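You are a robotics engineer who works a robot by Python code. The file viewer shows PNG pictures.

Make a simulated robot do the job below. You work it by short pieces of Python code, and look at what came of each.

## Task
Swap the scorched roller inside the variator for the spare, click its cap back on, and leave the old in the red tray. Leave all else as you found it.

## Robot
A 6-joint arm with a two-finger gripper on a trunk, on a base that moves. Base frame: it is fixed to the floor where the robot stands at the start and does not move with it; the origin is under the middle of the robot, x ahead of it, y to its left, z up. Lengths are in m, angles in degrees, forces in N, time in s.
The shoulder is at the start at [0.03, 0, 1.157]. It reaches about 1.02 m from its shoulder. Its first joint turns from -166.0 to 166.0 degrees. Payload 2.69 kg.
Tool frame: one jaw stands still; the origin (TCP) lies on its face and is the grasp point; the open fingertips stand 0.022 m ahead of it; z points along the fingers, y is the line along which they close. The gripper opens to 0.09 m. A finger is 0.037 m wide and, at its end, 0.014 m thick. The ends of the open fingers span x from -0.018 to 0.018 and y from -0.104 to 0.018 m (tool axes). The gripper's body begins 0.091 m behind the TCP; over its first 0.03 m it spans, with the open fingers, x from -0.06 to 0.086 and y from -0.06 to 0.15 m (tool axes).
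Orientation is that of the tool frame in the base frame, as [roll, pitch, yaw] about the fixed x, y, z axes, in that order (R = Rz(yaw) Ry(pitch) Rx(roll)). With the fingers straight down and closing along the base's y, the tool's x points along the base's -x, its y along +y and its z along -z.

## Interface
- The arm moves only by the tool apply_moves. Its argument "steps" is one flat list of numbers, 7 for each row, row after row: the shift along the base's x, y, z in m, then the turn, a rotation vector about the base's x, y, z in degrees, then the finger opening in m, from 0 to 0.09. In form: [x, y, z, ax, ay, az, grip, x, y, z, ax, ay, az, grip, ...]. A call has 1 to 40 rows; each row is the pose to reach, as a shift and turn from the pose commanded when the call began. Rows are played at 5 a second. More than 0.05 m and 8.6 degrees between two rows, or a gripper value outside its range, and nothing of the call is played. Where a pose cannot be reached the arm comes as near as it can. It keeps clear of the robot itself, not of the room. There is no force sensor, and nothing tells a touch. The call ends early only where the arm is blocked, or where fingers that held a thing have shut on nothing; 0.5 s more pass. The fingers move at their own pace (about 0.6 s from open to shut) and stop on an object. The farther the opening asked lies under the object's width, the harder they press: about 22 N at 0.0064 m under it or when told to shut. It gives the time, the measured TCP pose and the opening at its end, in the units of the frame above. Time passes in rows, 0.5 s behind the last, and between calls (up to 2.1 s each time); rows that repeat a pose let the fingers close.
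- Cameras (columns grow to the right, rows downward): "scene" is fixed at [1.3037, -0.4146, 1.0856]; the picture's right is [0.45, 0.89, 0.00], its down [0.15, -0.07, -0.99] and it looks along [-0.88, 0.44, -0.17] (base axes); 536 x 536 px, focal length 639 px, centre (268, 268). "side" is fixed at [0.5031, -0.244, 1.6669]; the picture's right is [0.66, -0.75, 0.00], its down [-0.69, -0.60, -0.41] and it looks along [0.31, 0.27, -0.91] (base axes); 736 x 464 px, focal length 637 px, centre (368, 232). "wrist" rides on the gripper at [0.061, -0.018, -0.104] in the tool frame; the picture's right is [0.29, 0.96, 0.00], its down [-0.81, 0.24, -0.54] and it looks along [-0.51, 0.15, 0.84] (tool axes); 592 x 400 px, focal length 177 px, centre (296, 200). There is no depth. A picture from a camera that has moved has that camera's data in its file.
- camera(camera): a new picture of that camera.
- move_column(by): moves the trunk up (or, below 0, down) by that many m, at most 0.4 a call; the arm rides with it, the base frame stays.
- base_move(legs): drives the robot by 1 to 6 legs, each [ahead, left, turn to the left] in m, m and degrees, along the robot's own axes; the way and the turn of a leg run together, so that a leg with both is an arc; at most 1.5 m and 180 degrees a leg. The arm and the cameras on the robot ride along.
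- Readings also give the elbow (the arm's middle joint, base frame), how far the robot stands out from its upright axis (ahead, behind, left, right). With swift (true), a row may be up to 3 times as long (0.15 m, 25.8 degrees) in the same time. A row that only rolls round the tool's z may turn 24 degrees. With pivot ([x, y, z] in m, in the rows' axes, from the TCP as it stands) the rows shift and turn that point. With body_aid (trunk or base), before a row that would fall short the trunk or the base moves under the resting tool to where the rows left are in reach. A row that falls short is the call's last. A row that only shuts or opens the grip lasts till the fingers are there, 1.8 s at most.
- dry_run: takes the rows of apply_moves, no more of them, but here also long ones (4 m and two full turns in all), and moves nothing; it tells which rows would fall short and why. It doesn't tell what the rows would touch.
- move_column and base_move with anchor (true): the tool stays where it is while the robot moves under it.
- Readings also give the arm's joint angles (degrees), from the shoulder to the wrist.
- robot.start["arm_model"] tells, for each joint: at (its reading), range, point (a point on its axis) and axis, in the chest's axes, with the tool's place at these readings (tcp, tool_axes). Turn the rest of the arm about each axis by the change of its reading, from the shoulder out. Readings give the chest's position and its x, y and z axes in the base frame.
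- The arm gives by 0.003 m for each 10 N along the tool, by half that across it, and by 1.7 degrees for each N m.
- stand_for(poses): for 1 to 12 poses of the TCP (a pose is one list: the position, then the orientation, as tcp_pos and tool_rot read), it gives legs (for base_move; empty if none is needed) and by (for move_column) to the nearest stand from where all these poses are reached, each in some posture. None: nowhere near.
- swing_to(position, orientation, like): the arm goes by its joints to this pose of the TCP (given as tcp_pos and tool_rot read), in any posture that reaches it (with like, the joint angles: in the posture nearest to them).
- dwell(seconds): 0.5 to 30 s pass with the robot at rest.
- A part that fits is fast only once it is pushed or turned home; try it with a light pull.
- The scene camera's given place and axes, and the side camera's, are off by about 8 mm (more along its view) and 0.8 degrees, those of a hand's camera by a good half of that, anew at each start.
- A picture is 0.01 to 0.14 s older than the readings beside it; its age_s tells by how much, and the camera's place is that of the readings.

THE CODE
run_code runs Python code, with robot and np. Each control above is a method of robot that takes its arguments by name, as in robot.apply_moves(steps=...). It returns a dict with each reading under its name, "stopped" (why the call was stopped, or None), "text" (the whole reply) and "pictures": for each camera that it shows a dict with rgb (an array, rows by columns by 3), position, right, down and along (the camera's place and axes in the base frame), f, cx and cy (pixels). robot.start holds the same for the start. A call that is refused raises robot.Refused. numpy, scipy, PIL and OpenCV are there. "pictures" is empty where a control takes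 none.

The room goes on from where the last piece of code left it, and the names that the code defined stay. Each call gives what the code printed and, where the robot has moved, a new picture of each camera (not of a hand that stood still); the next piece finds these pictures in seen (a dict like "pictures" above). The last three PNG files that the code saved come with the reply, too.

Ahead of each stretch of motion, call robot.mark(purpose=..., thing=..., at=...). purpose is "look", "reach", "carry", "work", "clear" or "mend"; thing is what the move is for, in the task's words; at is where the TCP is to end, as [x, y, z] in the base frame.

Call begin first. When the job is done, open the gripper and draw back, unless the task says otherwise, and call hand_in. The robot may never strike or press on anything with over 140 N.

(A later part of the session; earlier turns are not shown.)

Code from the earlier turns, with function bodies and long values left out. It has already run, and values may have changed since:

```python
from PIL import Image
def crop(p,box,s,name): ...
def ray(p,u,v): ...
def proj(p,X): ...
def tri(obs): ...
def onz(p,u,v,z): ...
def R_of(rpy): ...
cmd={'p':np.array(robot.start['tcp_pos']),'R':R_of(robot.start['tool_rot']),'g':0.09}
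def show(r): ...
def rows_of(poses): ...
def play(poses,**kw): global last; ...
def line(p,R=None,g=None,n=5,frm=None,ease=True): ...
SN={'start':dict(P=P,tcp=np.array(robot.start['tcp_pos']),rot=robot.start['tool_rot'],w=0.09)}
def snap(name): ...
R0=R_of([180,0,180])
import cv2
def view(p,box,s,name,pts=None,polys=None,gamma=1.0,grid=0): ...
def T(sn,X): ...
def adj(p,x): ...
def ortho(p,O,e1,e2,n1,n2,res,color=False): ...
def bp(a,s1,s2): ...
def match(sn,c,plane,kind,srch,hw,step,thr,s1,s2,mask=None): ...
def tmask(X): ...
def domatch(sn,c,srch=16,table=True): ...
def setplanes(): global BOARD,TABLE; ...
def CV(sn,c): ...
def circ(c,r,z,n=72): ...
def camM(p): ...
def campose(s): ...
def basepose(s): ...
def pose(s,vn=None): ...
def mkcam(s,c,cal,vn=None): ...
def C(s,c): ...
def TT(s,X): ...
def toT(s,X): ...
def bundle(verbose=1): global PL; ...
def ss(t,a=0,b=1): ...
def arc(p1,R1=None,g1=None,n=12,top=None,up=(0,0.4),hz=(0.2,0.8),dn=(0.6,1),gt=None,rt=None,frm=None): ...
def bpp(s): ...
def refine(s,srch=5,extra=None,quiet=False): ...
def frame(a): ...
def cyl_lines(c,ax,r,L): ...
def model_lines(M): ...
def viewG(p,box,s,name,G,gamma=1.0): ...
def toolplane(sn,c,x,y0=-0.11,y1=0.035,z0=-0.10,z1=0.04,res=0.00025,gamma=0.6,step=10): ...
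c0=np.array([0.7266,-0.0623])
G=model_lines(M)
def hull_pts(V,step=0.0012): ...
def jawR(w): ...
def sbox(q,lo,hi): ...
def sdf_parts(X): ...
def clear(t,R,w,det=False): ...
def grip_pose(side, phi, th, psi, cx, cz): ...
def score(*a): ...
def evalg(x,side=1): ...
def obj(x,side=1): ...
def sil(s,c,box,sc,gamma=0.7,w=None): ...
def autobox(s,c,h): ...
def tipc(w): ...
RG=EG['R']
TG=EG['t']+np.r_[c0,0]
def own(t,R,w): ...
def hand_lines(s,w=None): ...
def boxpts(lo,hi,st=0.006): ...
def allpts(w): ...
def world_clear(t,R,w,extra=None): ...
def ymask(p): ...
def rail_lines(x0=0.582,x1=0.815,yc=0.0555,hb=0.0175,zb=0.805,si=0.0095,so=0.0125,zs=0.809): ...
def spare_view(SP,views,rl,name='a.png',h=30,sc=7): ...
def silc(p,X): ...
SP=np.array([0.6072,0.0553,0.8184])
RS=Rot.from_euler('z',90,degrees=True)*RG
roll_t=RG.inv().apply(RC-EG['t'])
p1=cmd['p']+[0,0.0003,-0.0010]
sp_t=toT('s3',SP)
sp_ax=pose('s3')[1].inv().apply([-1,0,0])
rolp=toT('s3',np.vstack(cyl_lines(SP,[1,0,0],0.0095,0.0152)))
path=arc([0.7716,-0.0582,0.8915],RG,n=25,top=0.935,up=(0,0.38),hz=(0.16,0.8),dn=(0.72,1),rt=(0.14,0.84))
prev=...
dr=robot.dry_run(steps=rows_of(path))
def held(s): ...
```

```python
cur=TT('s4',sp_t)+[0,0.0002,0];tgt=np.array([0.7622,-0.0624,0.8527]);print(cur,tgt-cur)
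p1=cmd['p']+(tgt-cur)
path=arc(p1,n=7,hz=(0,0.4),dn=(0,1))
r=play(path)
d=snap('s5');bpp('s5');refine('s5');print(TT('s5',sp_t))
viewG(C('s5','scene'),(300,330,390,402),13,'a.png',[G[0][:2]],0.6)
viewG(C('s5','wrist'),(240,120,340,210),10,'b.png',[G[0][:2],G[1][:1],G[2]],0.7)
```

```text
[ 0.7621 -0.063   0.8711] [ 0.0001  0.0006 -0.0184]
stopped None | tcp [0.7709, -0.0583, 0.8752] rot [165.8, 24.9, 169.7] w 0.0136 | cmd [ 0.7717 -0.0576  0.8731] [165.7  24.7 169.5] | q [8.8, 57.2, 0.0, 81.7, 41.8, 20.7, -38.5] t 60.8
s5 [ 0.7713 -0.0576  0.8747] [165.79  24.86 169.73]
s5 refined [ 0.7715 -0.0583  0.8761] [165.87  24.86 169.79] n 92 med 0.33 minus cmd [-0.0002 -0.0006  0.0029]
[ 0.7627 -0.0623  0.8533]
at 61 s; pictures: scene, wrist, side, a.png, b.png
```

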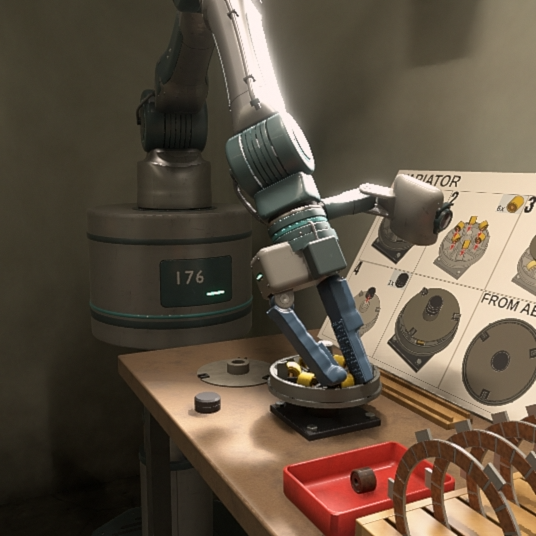

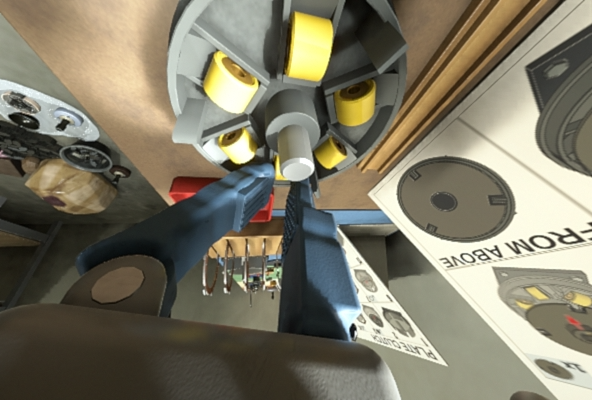

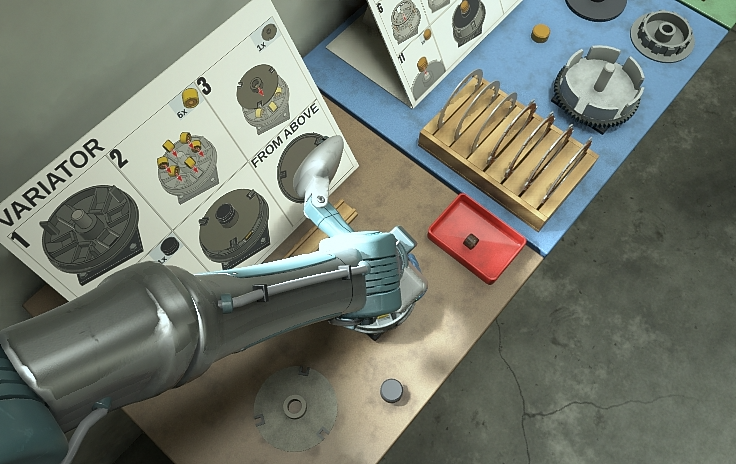

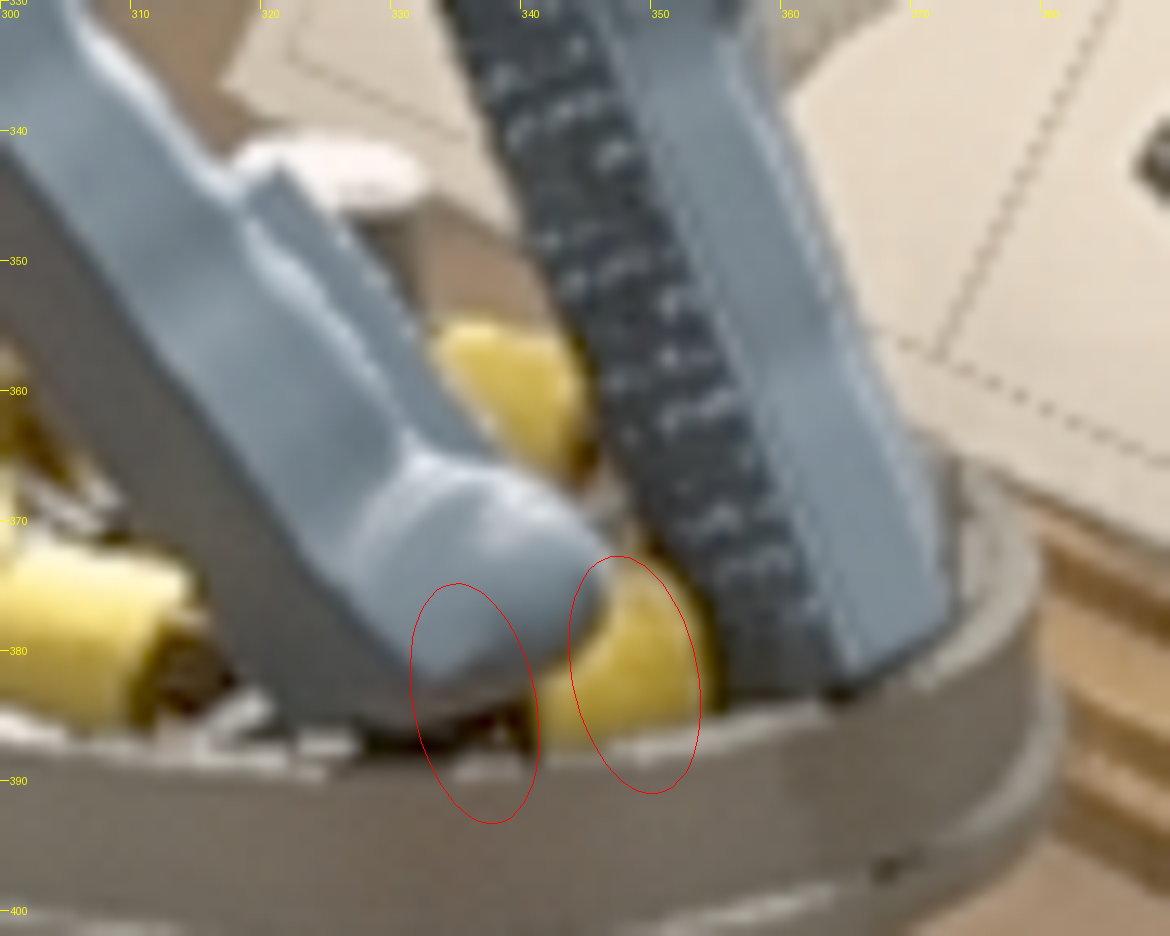

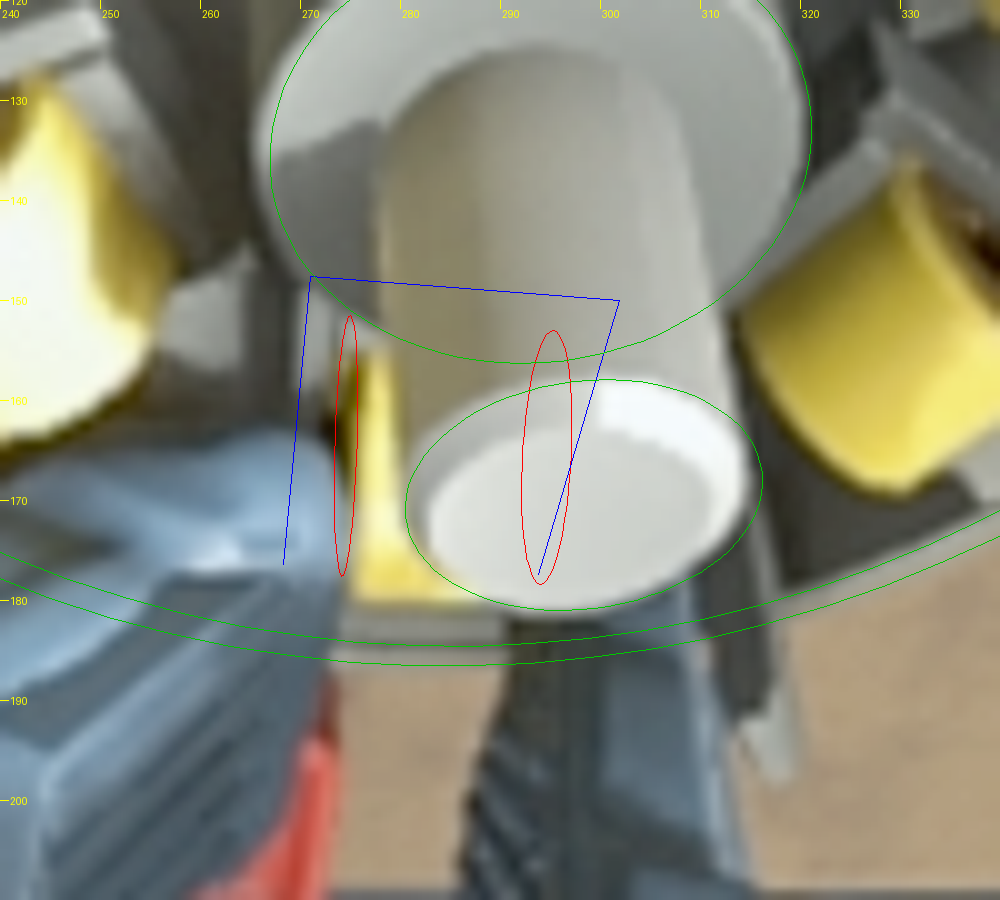

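```python
PC=np.array([0.5463,-0.0857])
def plate_lines(c,z,a0=0):
    L=[circ(c,0.055,z),circ(c,0.015,z+0.0125),circ(c,0.0095,z+0.0125)]
    for k in range(3):
        er,et=frame(30+120*k+a0);L.append([np.r_[c,z+0.002]+er*a+et*b for a,b in[(0.055,0.0068),(0.0405,0.0068),(0.0405,-0.0068),(0.055,-0.0068)]])
    return L
viewG(C('r2','wrist'),(400,135,520,232),9,'c.png',[plate_lines(PC,0.803)])
p1=cmd['p'].copy()
path=[(p1,RG,0.0175),(p1,RG,0.0175),(p1+[0,0.0004,0.003],RG,0.0175),(p1+[0,0.0005,0.009],RG,0.0175),(p1+[0,0.0005,0.018],RG,0.0175),(p1+[0,0.0005,0.030],RG,0.0175)]
path2=arc([0.545,-0.0675,0.8250],R0,0.043,n=19,top=0.93,up=(-0.08,0.22),hz=(0.08,0.74),dn=(0.5,1),rt=(0.05,0.7),frm=path[-1])
for p,R,g in path2: print(p,world_clear(p,R,g))
dr=robot.dry_run(steps=rows_of(path+path2));print(dr['text'])
assert 'every row is in reach' in dr['text'] and min(min(world_clear(*q).values()) for q in path2[1:-2])>10
robot.mark(purpose='clear',thing='spare roller in its pocket',at=list(path[-1][0]))
r=play(path)
d=snap('s6');refine('s6')
viewG(C('s6','scene'),(262,322,388,402),10,'a.png',[G[0]],0.7)
viewG(C('s6','wrist'),(180,0,400,180),5,'b.png',[G[0]],0.8)
```

```text
[ 0.7717 -0.0571  0.9142] {'var': 19.6, 'tray': 94.7, 'board': 108.2, 'table': 89.0}
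[ 0.7707 -0.0572  0.9212] {'var': 26.4, 'tray': 100.9, 'board': 111.6, 'table': 96.0}
[ 0.763  -0.0575  0.927 ] {'var': 26.1, 'tray': 109.7, 'board': 114.4, 'table': 101.8}
[ 0.7486 -0.0582  0.9299] {'var': 20.8, 'tray': 120.4, 'board': 115.8, 'table': 104.8}
[ 0.729  -0.0591  0.93  ] {'var': 18.6, 'tray': 133.6, 'board': 115.7, 'table': 105.1}
[ 0.7056 -0.0602  0.93  ] {'var': 24.0, 'tray': 151.6, 'board': 115.5, 'table': 105.4}
[ 0.6797 -0.0613  0.93  ] {'var': 32.0, 'tray': 173.3, 'board': 115.2, 'table': 105.8}
[ 0.6527 -0.0626  0.93  ] {'var': 44.7, 'tray': 197.3, 'board': 114.7, 'table': 106.3}
[ 0.6259 -0.0638  0.93  ] {'var': 54.9, 'tray': 222.0, 'board': 114.2, 'table': 106.8}
[ 0.6009 -0.0649  0.9292] {'var': 72.7, 'tray': 245.6, 'board': 113.3, 'table': 106.5}
[ 0.5789 -0.066   0.923 ] {'var': 85.9, 'tray': 264.9, 'board': 109.7, 'table': 100.9}
[ 0.5613 -0.0668  0.912 ] {'var': 96.9, 'tray': 278.5, 'board': 103.9, 'table': 90.3}
[ 0.5496 -0.0673  0.8977] {'var': 104.4, 'tray': 286.4, 'board': 96.8, 'table': 76.2}
[ 0.545  -0.0675  0.8816] {'var': 105.8, 'tray': 282.4, 'board': 88.9, 'table': 60.1}
[ 0.545  -0.0675  0.8652] {'var': 102.9, 'tray': 274.1, 'board': 80.6, 'table': 43.7}
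[ 0.545  -0.0675  0.8498] {'var': 96.9, 'tray': 267.2, 'board': 73.0, 'table': 28.3}
[ 0.545  -0.0675  0.837 ] {'var': 88.5, 'tray': 261.9, 'board': 66.6, 'table': 15.5}
[ 0.545  -0.0675  0.8282] {'var': 83.4, 'tray': 258.6, 'board': 62.2, 'table': 6.7}
[ 0.545  -0.0675  0.825 ] {'var': 81.6, 'tray': 257.4, 'board': 60.6, 'table': 3.5}
every row is in reach
stopped None | tcp [0.7703, -0.0596, 0.9052] rot [165.8, 24.8, 169.7] w 0.0177 | cmd [ 0.7717 -0.0571  0.9031] [165.7  24.7 169.5] | q [8.9, 54.2, 0.0, 82.4, 38.0, 22.5, -34.5] t 62.4
s6 refined [ 0.7707 -0.0587  0.905 ] [165.92  24.71 169.8 ] n 120 med 0.33 minus cmd [-0.001  -0.0015  0.0019]
at 62 s; pictures: scene, wrist, side, c.png, a.png, b.png
```

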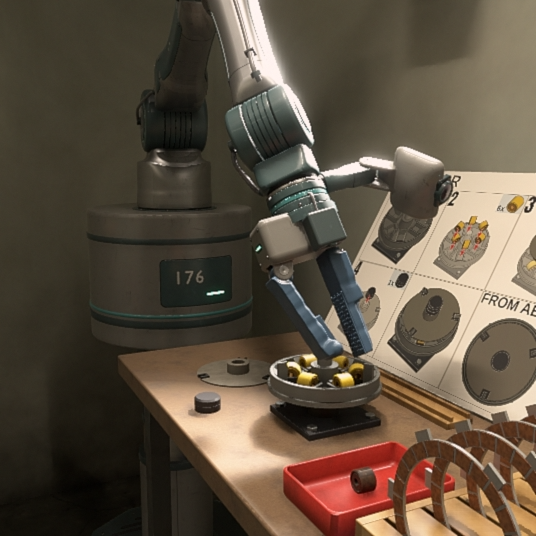

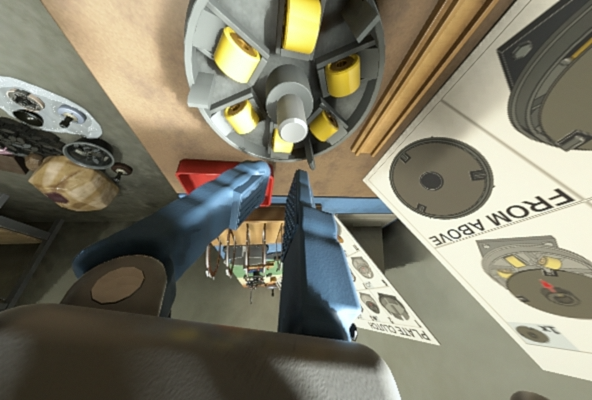

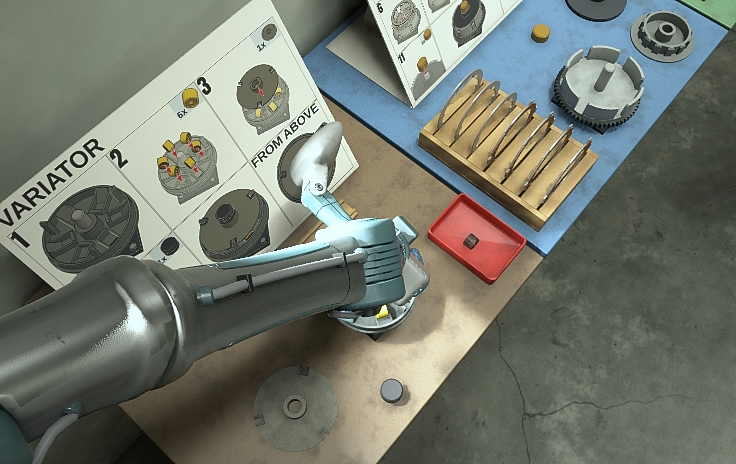

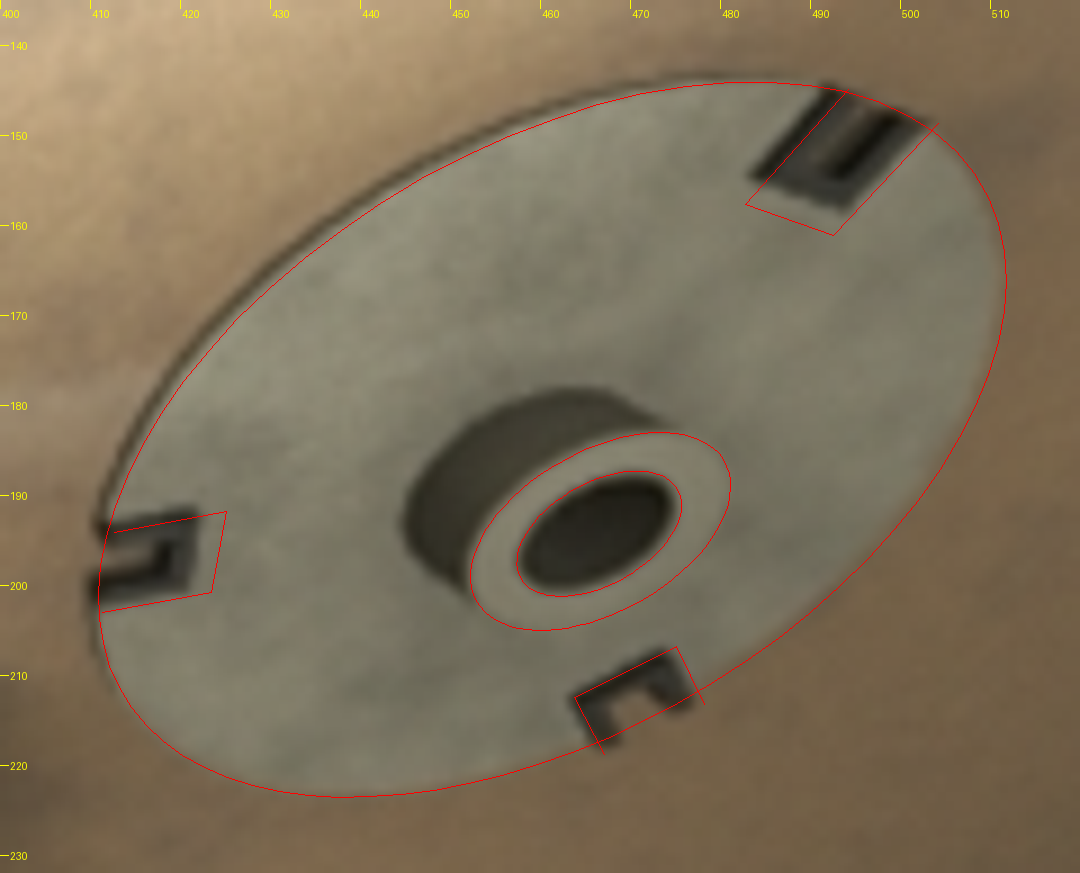

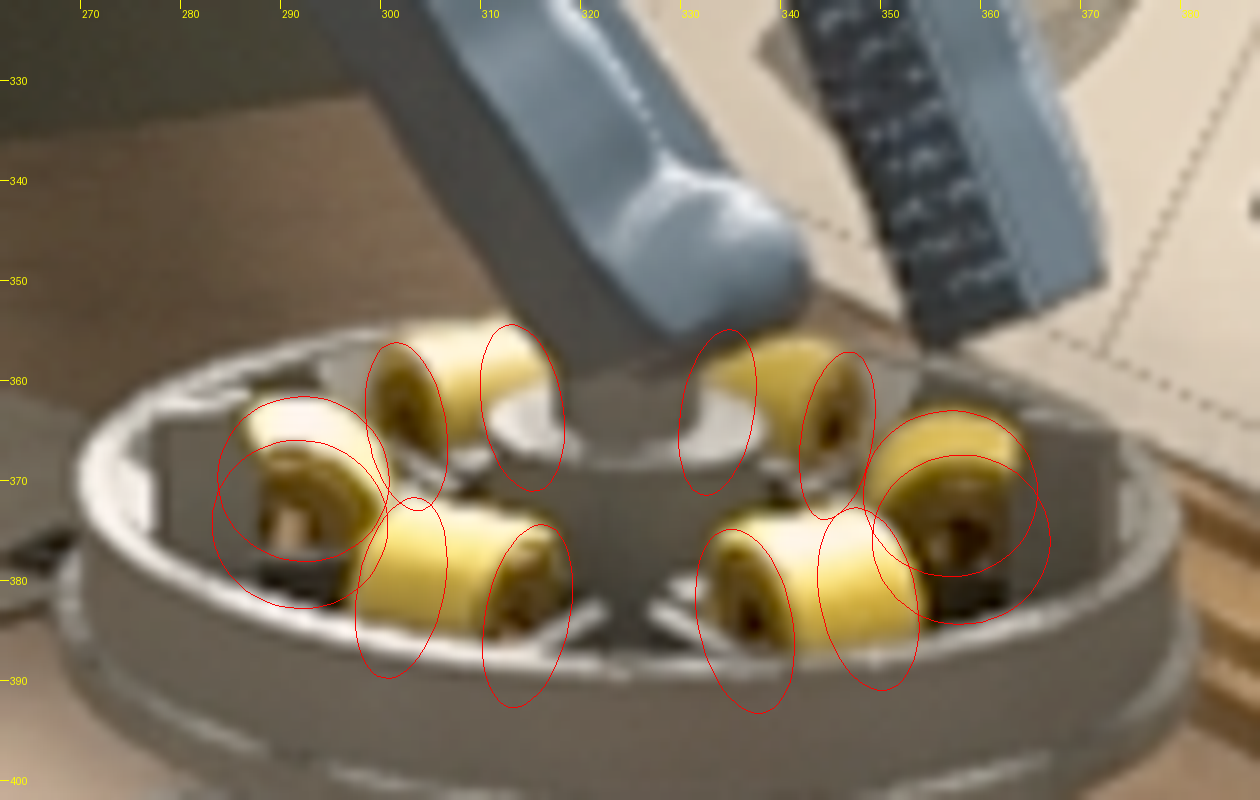

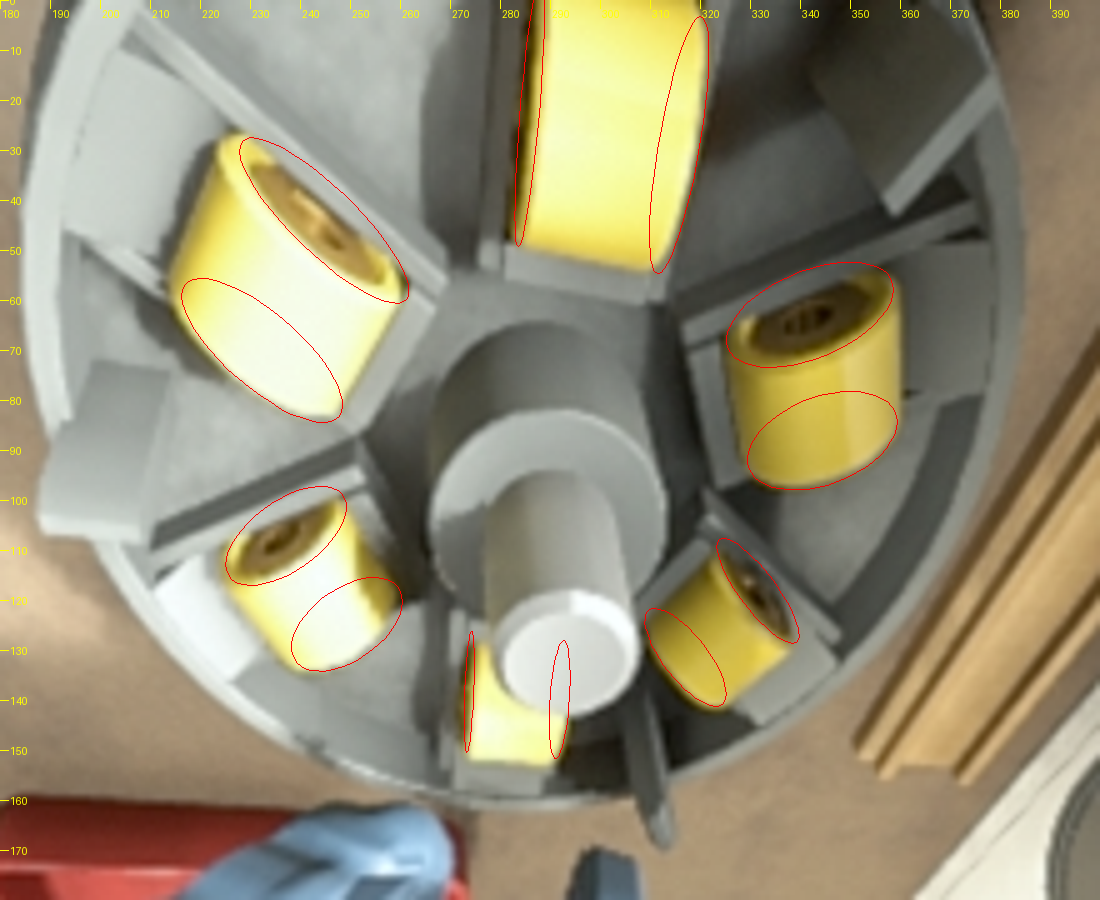

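```python
robot.mark(purpose='reach',thing='variator ramp plate (hub)',at=[0.5455,-0.0702,0.8245])
r=play(path2)
d=snap('q1');bpp('q1');refine('q1')
a=viewG(C('q1','scene'),(285,355,365,395),14,'a.png',[[]],1.3);b=viewG(C('p4','scene'),(285,355,365,395),14,'a.png',[[]],1.0)
Image.fromarray(np.vstack([np.array(a),np.array(b)])).save('a.png')
viewG(C('q1','side'),(320,236,424,338),10,'b.png',[G[0]])
viewG(C('q1','wrist'),(180,90,360,250),6,'c.png',[plate_lines(PC,0.803),[],[],[],hand_lines('q1')],0.6)
```

```text
stopped None | tcp [0.5433, -0.0686, 0.8265] rot [179.8, 0.0, -179.8] w 0.0425 | cmd [ 0.545  -0.0675  0.825 ] [180.   0. 180.] | q [7.6, 48.7, 0.0, 108.0, 0.5, 23.1, -8.3] t 66.5
q1 [ 0.5436 -0.0691  0.8263] [ 179.84   -0.02 -179.8 ]
q1 refined [ 0.5444 -0.0678  0.826 ] [ 179.83   -0.03 -179.85] n 76 med 0.35 minus cmd [-0.0006 -0.0003  0.001 ]
at 67 s; pictures: scene, wrist, side, a.png, b.png, c.png
```

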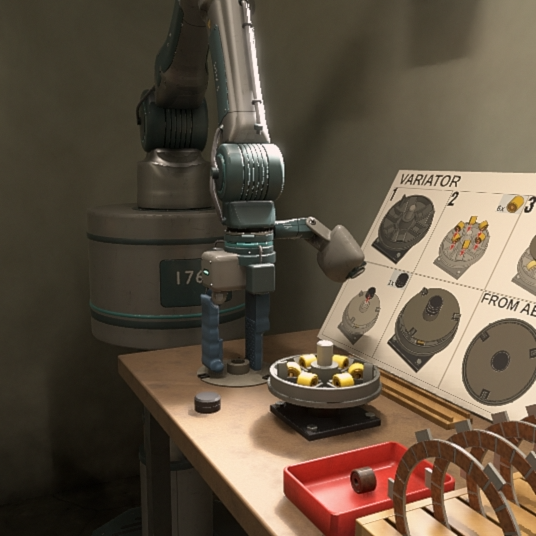

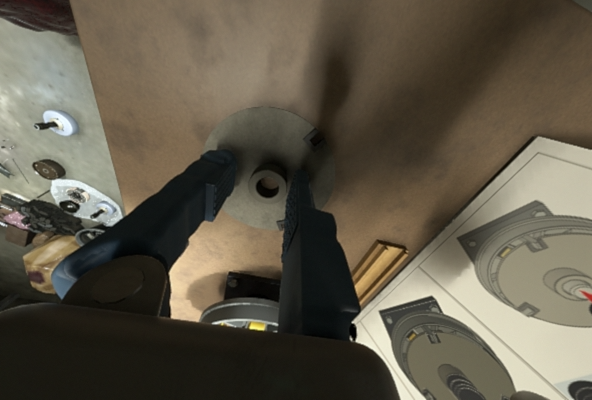

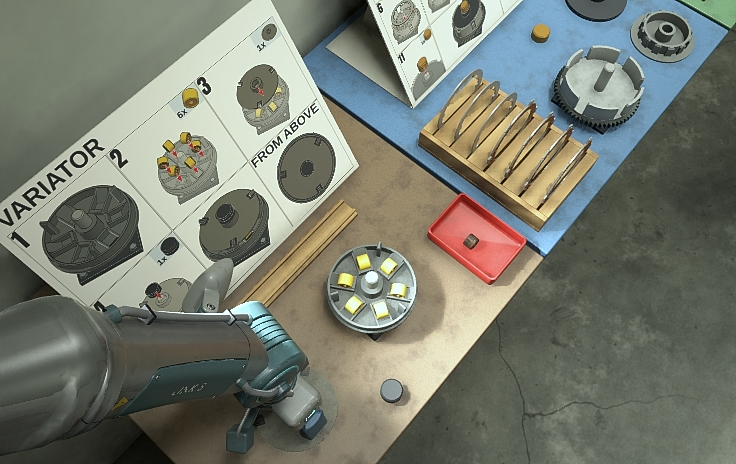

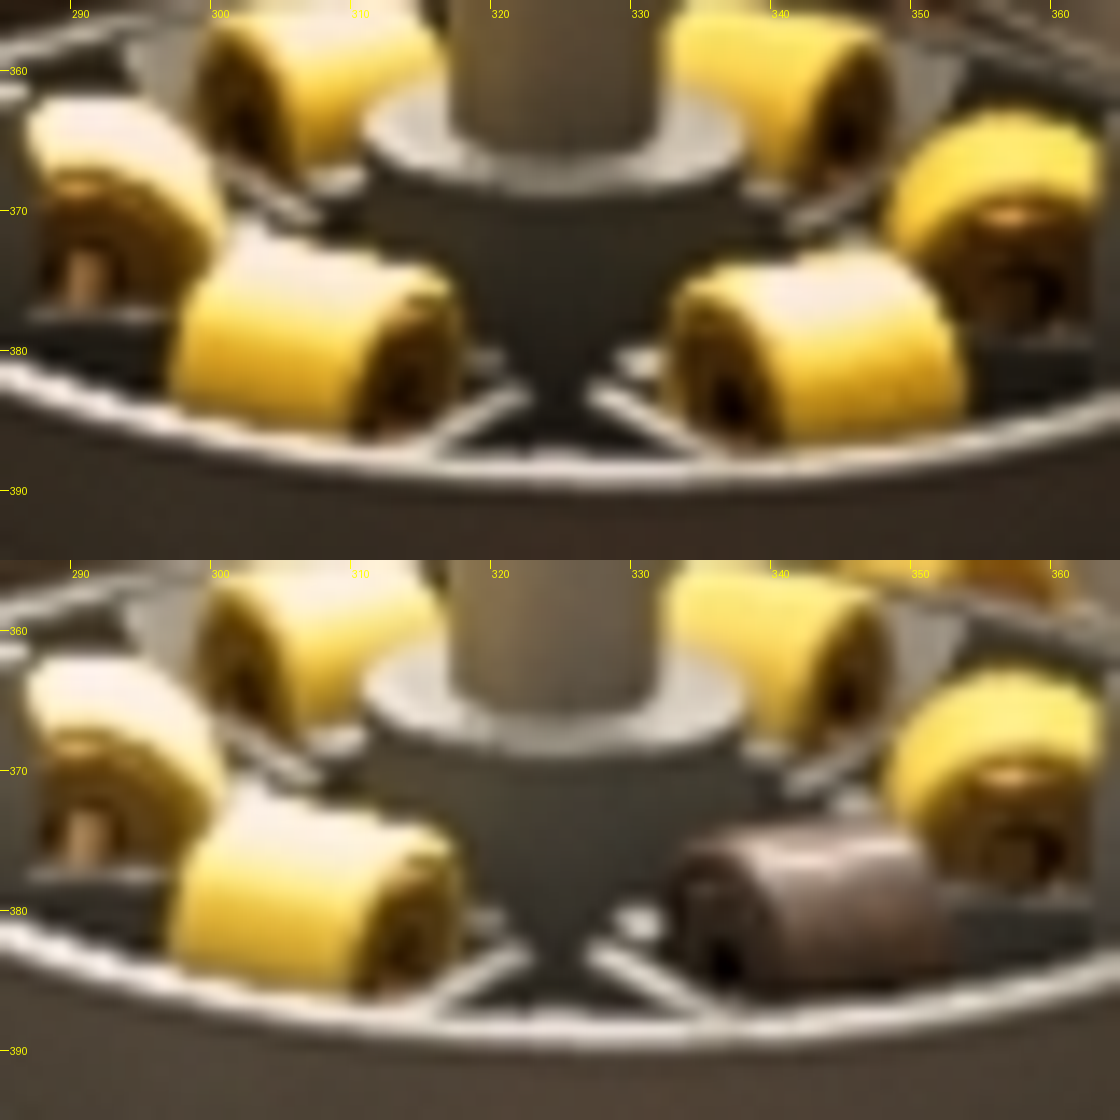

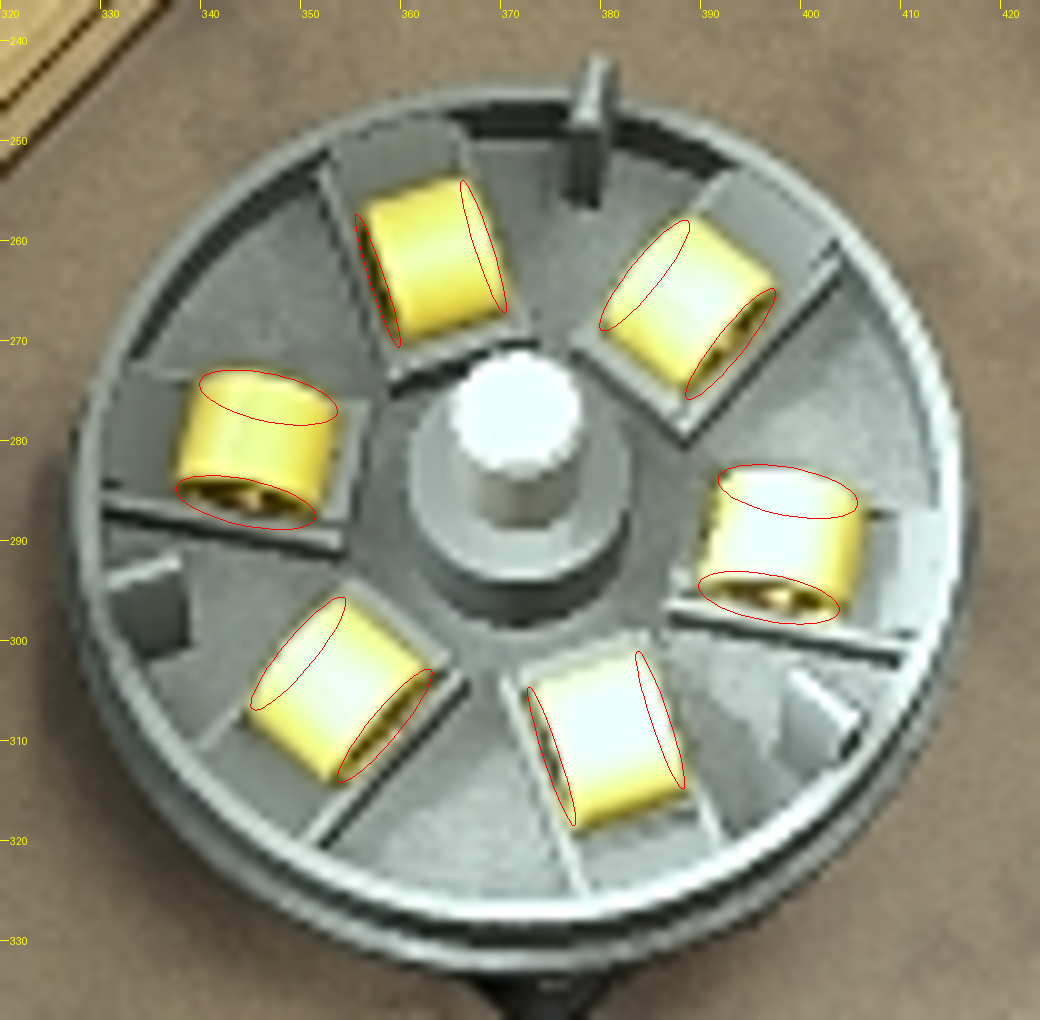

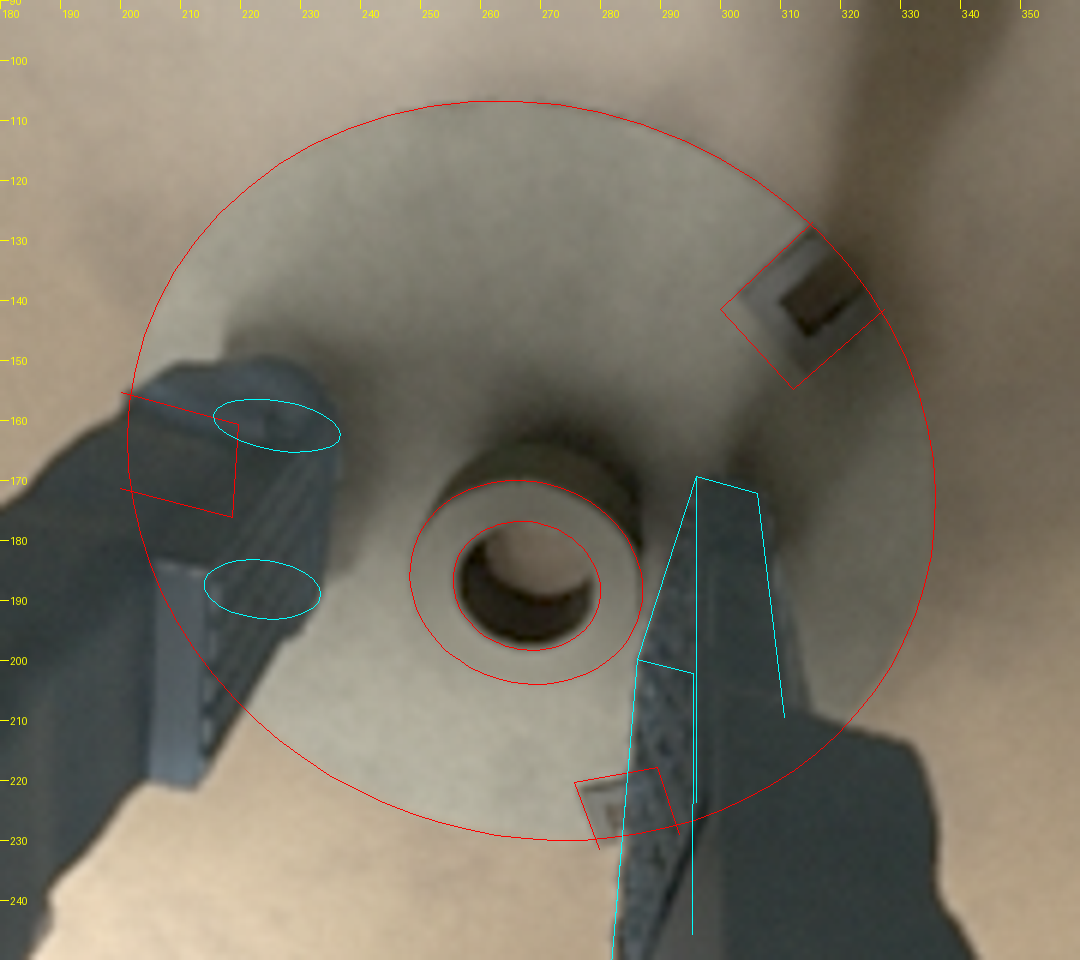

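```python
p1=np.array([0.5455,-0.0700,0.8227])
r=play([(p1,R0,0.036),(p1,R0,0.036),(p1,R0,0.02)])
d=snap('q2');bpp('q2');refine('q2')
def cmp(sa,sb,box,sc,name,c='wrist'):
    def e(s):
        g=cv2.cvtColor(np.array(view(SN[s]['P'][c],box,sc,name)),cv2.COLOR_RGB2GRAY).astype(np.float32)
        g=cv2.GaussianBlur(np.log(g+8),(0,0),sc*0.5);gy,gx=np.gradient(g);m=np.hypot(gx,gy);return np.clip(m/np.percentile(m,93),0,1)*255
    a,b=e(sa),e(sb);Image.fromarray(np.dstack([a,b,b]).astype(np.uint8)).save(name)
cmp('p3','q2',(190,95,350,240),7,'a.png')
view(C('q2','wrist'),(190,95,350,240),7,'b.png',gamma=0.6,grid=10)
```

```text
stopped None | tcp [0.5444, -0.0692, 0.8237] rot [179.7, -0.1, -179.8] w 0.0293 | cmd [ 0.5455 -0.07    0.8227] [180.   0. 180.] | q [7.9, 49.0, 0.0, 107.6, 0.9, 23.3, -9.0] t 67.6
q2 [ 0.5447 -0.069   0.8237] [ 179.63   -0.06 -179.81]
q2 refined [ 0.5453 -0.0698  0.8241] [ 179.59   -0.06 -179.83] n 65 med 0.36 minus cmd [-0.0002  0.0002  0.0014]
at 68 s; pictures: scene, wrist, side, a.png, b.png
```

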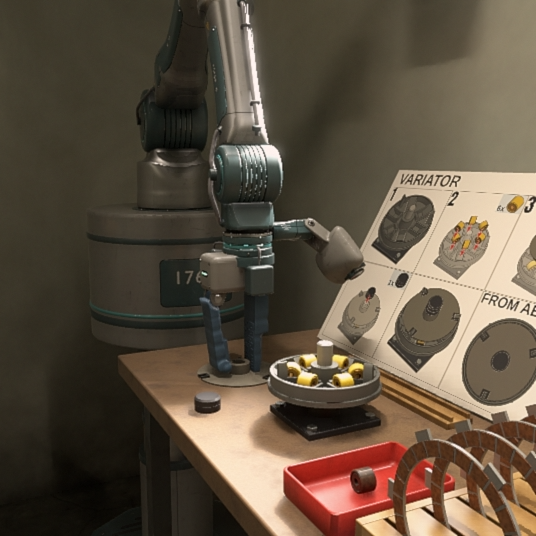

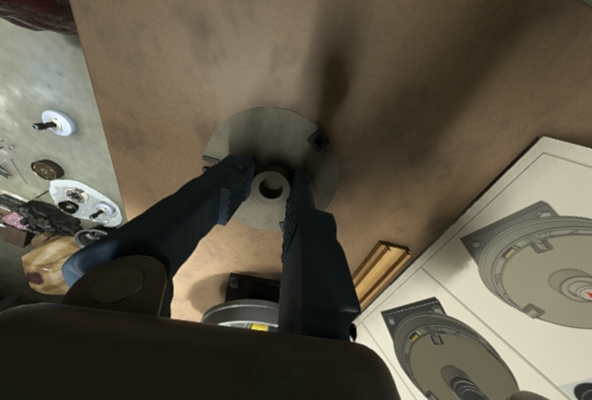

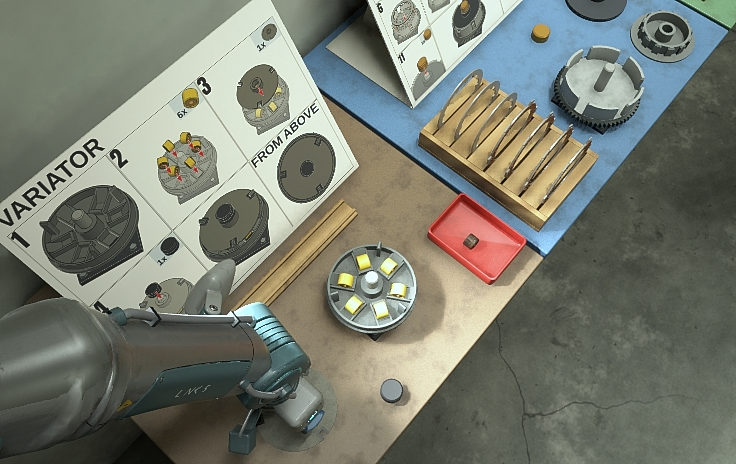

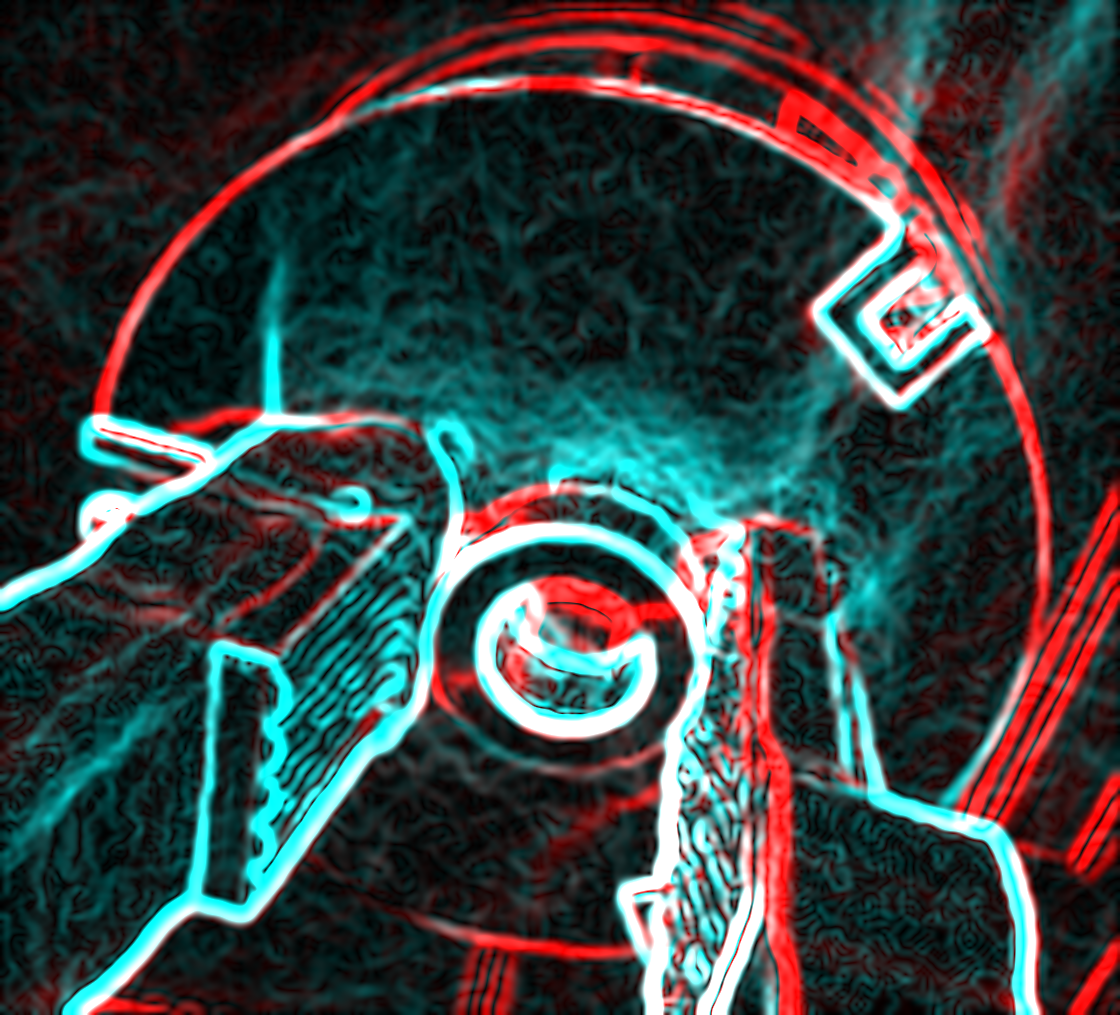

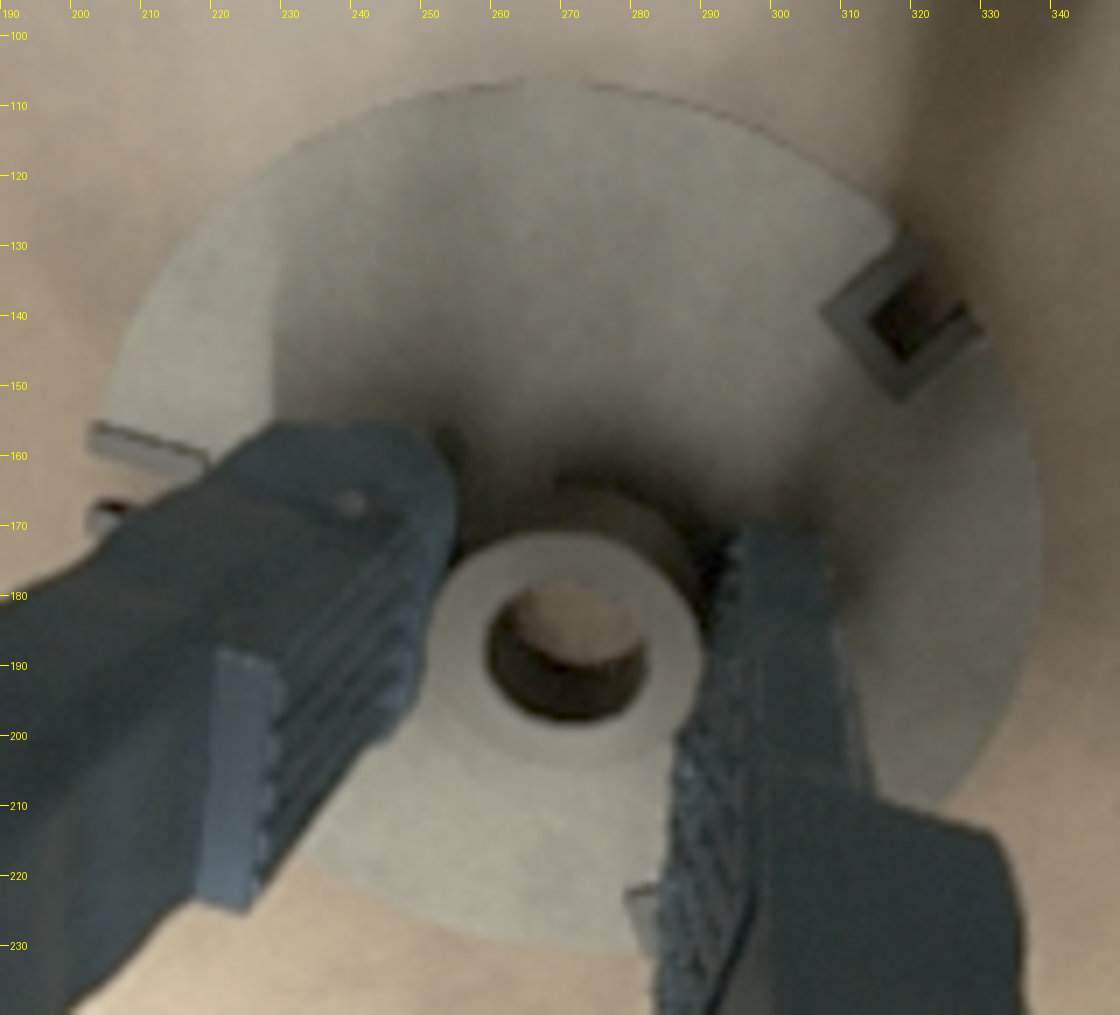

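```python
path=arc([0.7256,-0.0476,0.9128],R0,n=17,top=0.928,up=(0,0.5),hz=(0.25,0.82),dn=(0.76,1))
for p,_,_ in path: print(p,round(np.hypot(*(p[:2]+[0,-0.015]-c0))-0.055-0.063,3),round(p[2]-0.0245,3))
robot.mark(purpose='carry',thing='variator ramp plate',at=[0.7255,-0.0474,0.887])
r=play(path)
d=snap('q3');bpp('q3');refine('q3');refine('p2');refine('p3')
cmp('p3','q3',(190,95,350,240),7,'a.png')
viewG(C('q3','wrist'),(190,95,350,240),7,'b.png',[[circ(c0,0.0085,0.885)],[],[],G[3]],1.0)
view(C('q3','scene'),(260,300,400,400),8,'c.png',gamma=0.7,grid=10)
```

```text
[ 0.5455 -0.07    0.8267] 0.065 0.802
[ 0.5455 -0.07    0.8374] 0.065 0.813
[ 0.5455 -0.07    0.8528] 0.065 0.828
[ 0.5455 -0.07    0.8707] 0.065 0.846
[ 0.5486 -0.0696  0.8891] 0.061 0.865
[ 0.561  -0.0681  0.906 ] 0.049 0.882
[ 0.5808 -0.0656  0.9193] 0.029 0.895
[ 0.6055 -0.0625  0.9269] 0.004 0.902
[ 0.6329 -0.0591  0.928 ] -0.024 0.904
[ 0.6605 -0.0557  0.928 ] -0.051 0.904
[ 0.6859 -0.0525  0.928 ] -0.077 0.904
[ 0.7068 -0.0499  0.928 ] -0.098 0.904
[ 0.7208 -0.0482  0.928 ] -0.112 0.903
[ 0.7256 -0.0476  0.9254] -0.117 0.901
[ 0.7256 -0.0476  0.9202] -0.117 0.896
[ 0.7256 -0.0476  0.9151] -0.117 0.891
[ 0.7256 -0.0476  0.9128] -0.117 0.888
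stopped None | tcp [0.725, -0.0468, 0.9148] rot [179.9, 0.0, -179.7] w 0.0293 | cmd [ 0.7256 -0.0476  0.9128] [180.   0. 180.] | q [4.0, 57.6, 0.0, 67.8, 0.2, 54.3, -4.3] t 71.4
q3 [ 0.7252 -0.0474  0.9144] [ 179.87    0.01 -179.78]
q3 refined [ 0.7257 -0.0479  0.9146] [ 179.87    0.03 -179.8 ] n 139 med 0.29 minus cmd [ 0.0001 -0.0003  0.0018]
p2 refined [ 0.7255 -0.0475  0.8871] [-179.99   -0.07  179.9 ] n 101 med 0.28 minus cmd [-0.0001  0.0003  0.0018]
p3 refined [ 0.7251 -0.0477  0.9315] [-179.96   -0.14  179.91] n 159 med 0.25 minus cmd [-0.0005  0.0001  0.0012]
at 71 s; pictures: scene, wrist, side, a.png, b.png, c.png
```

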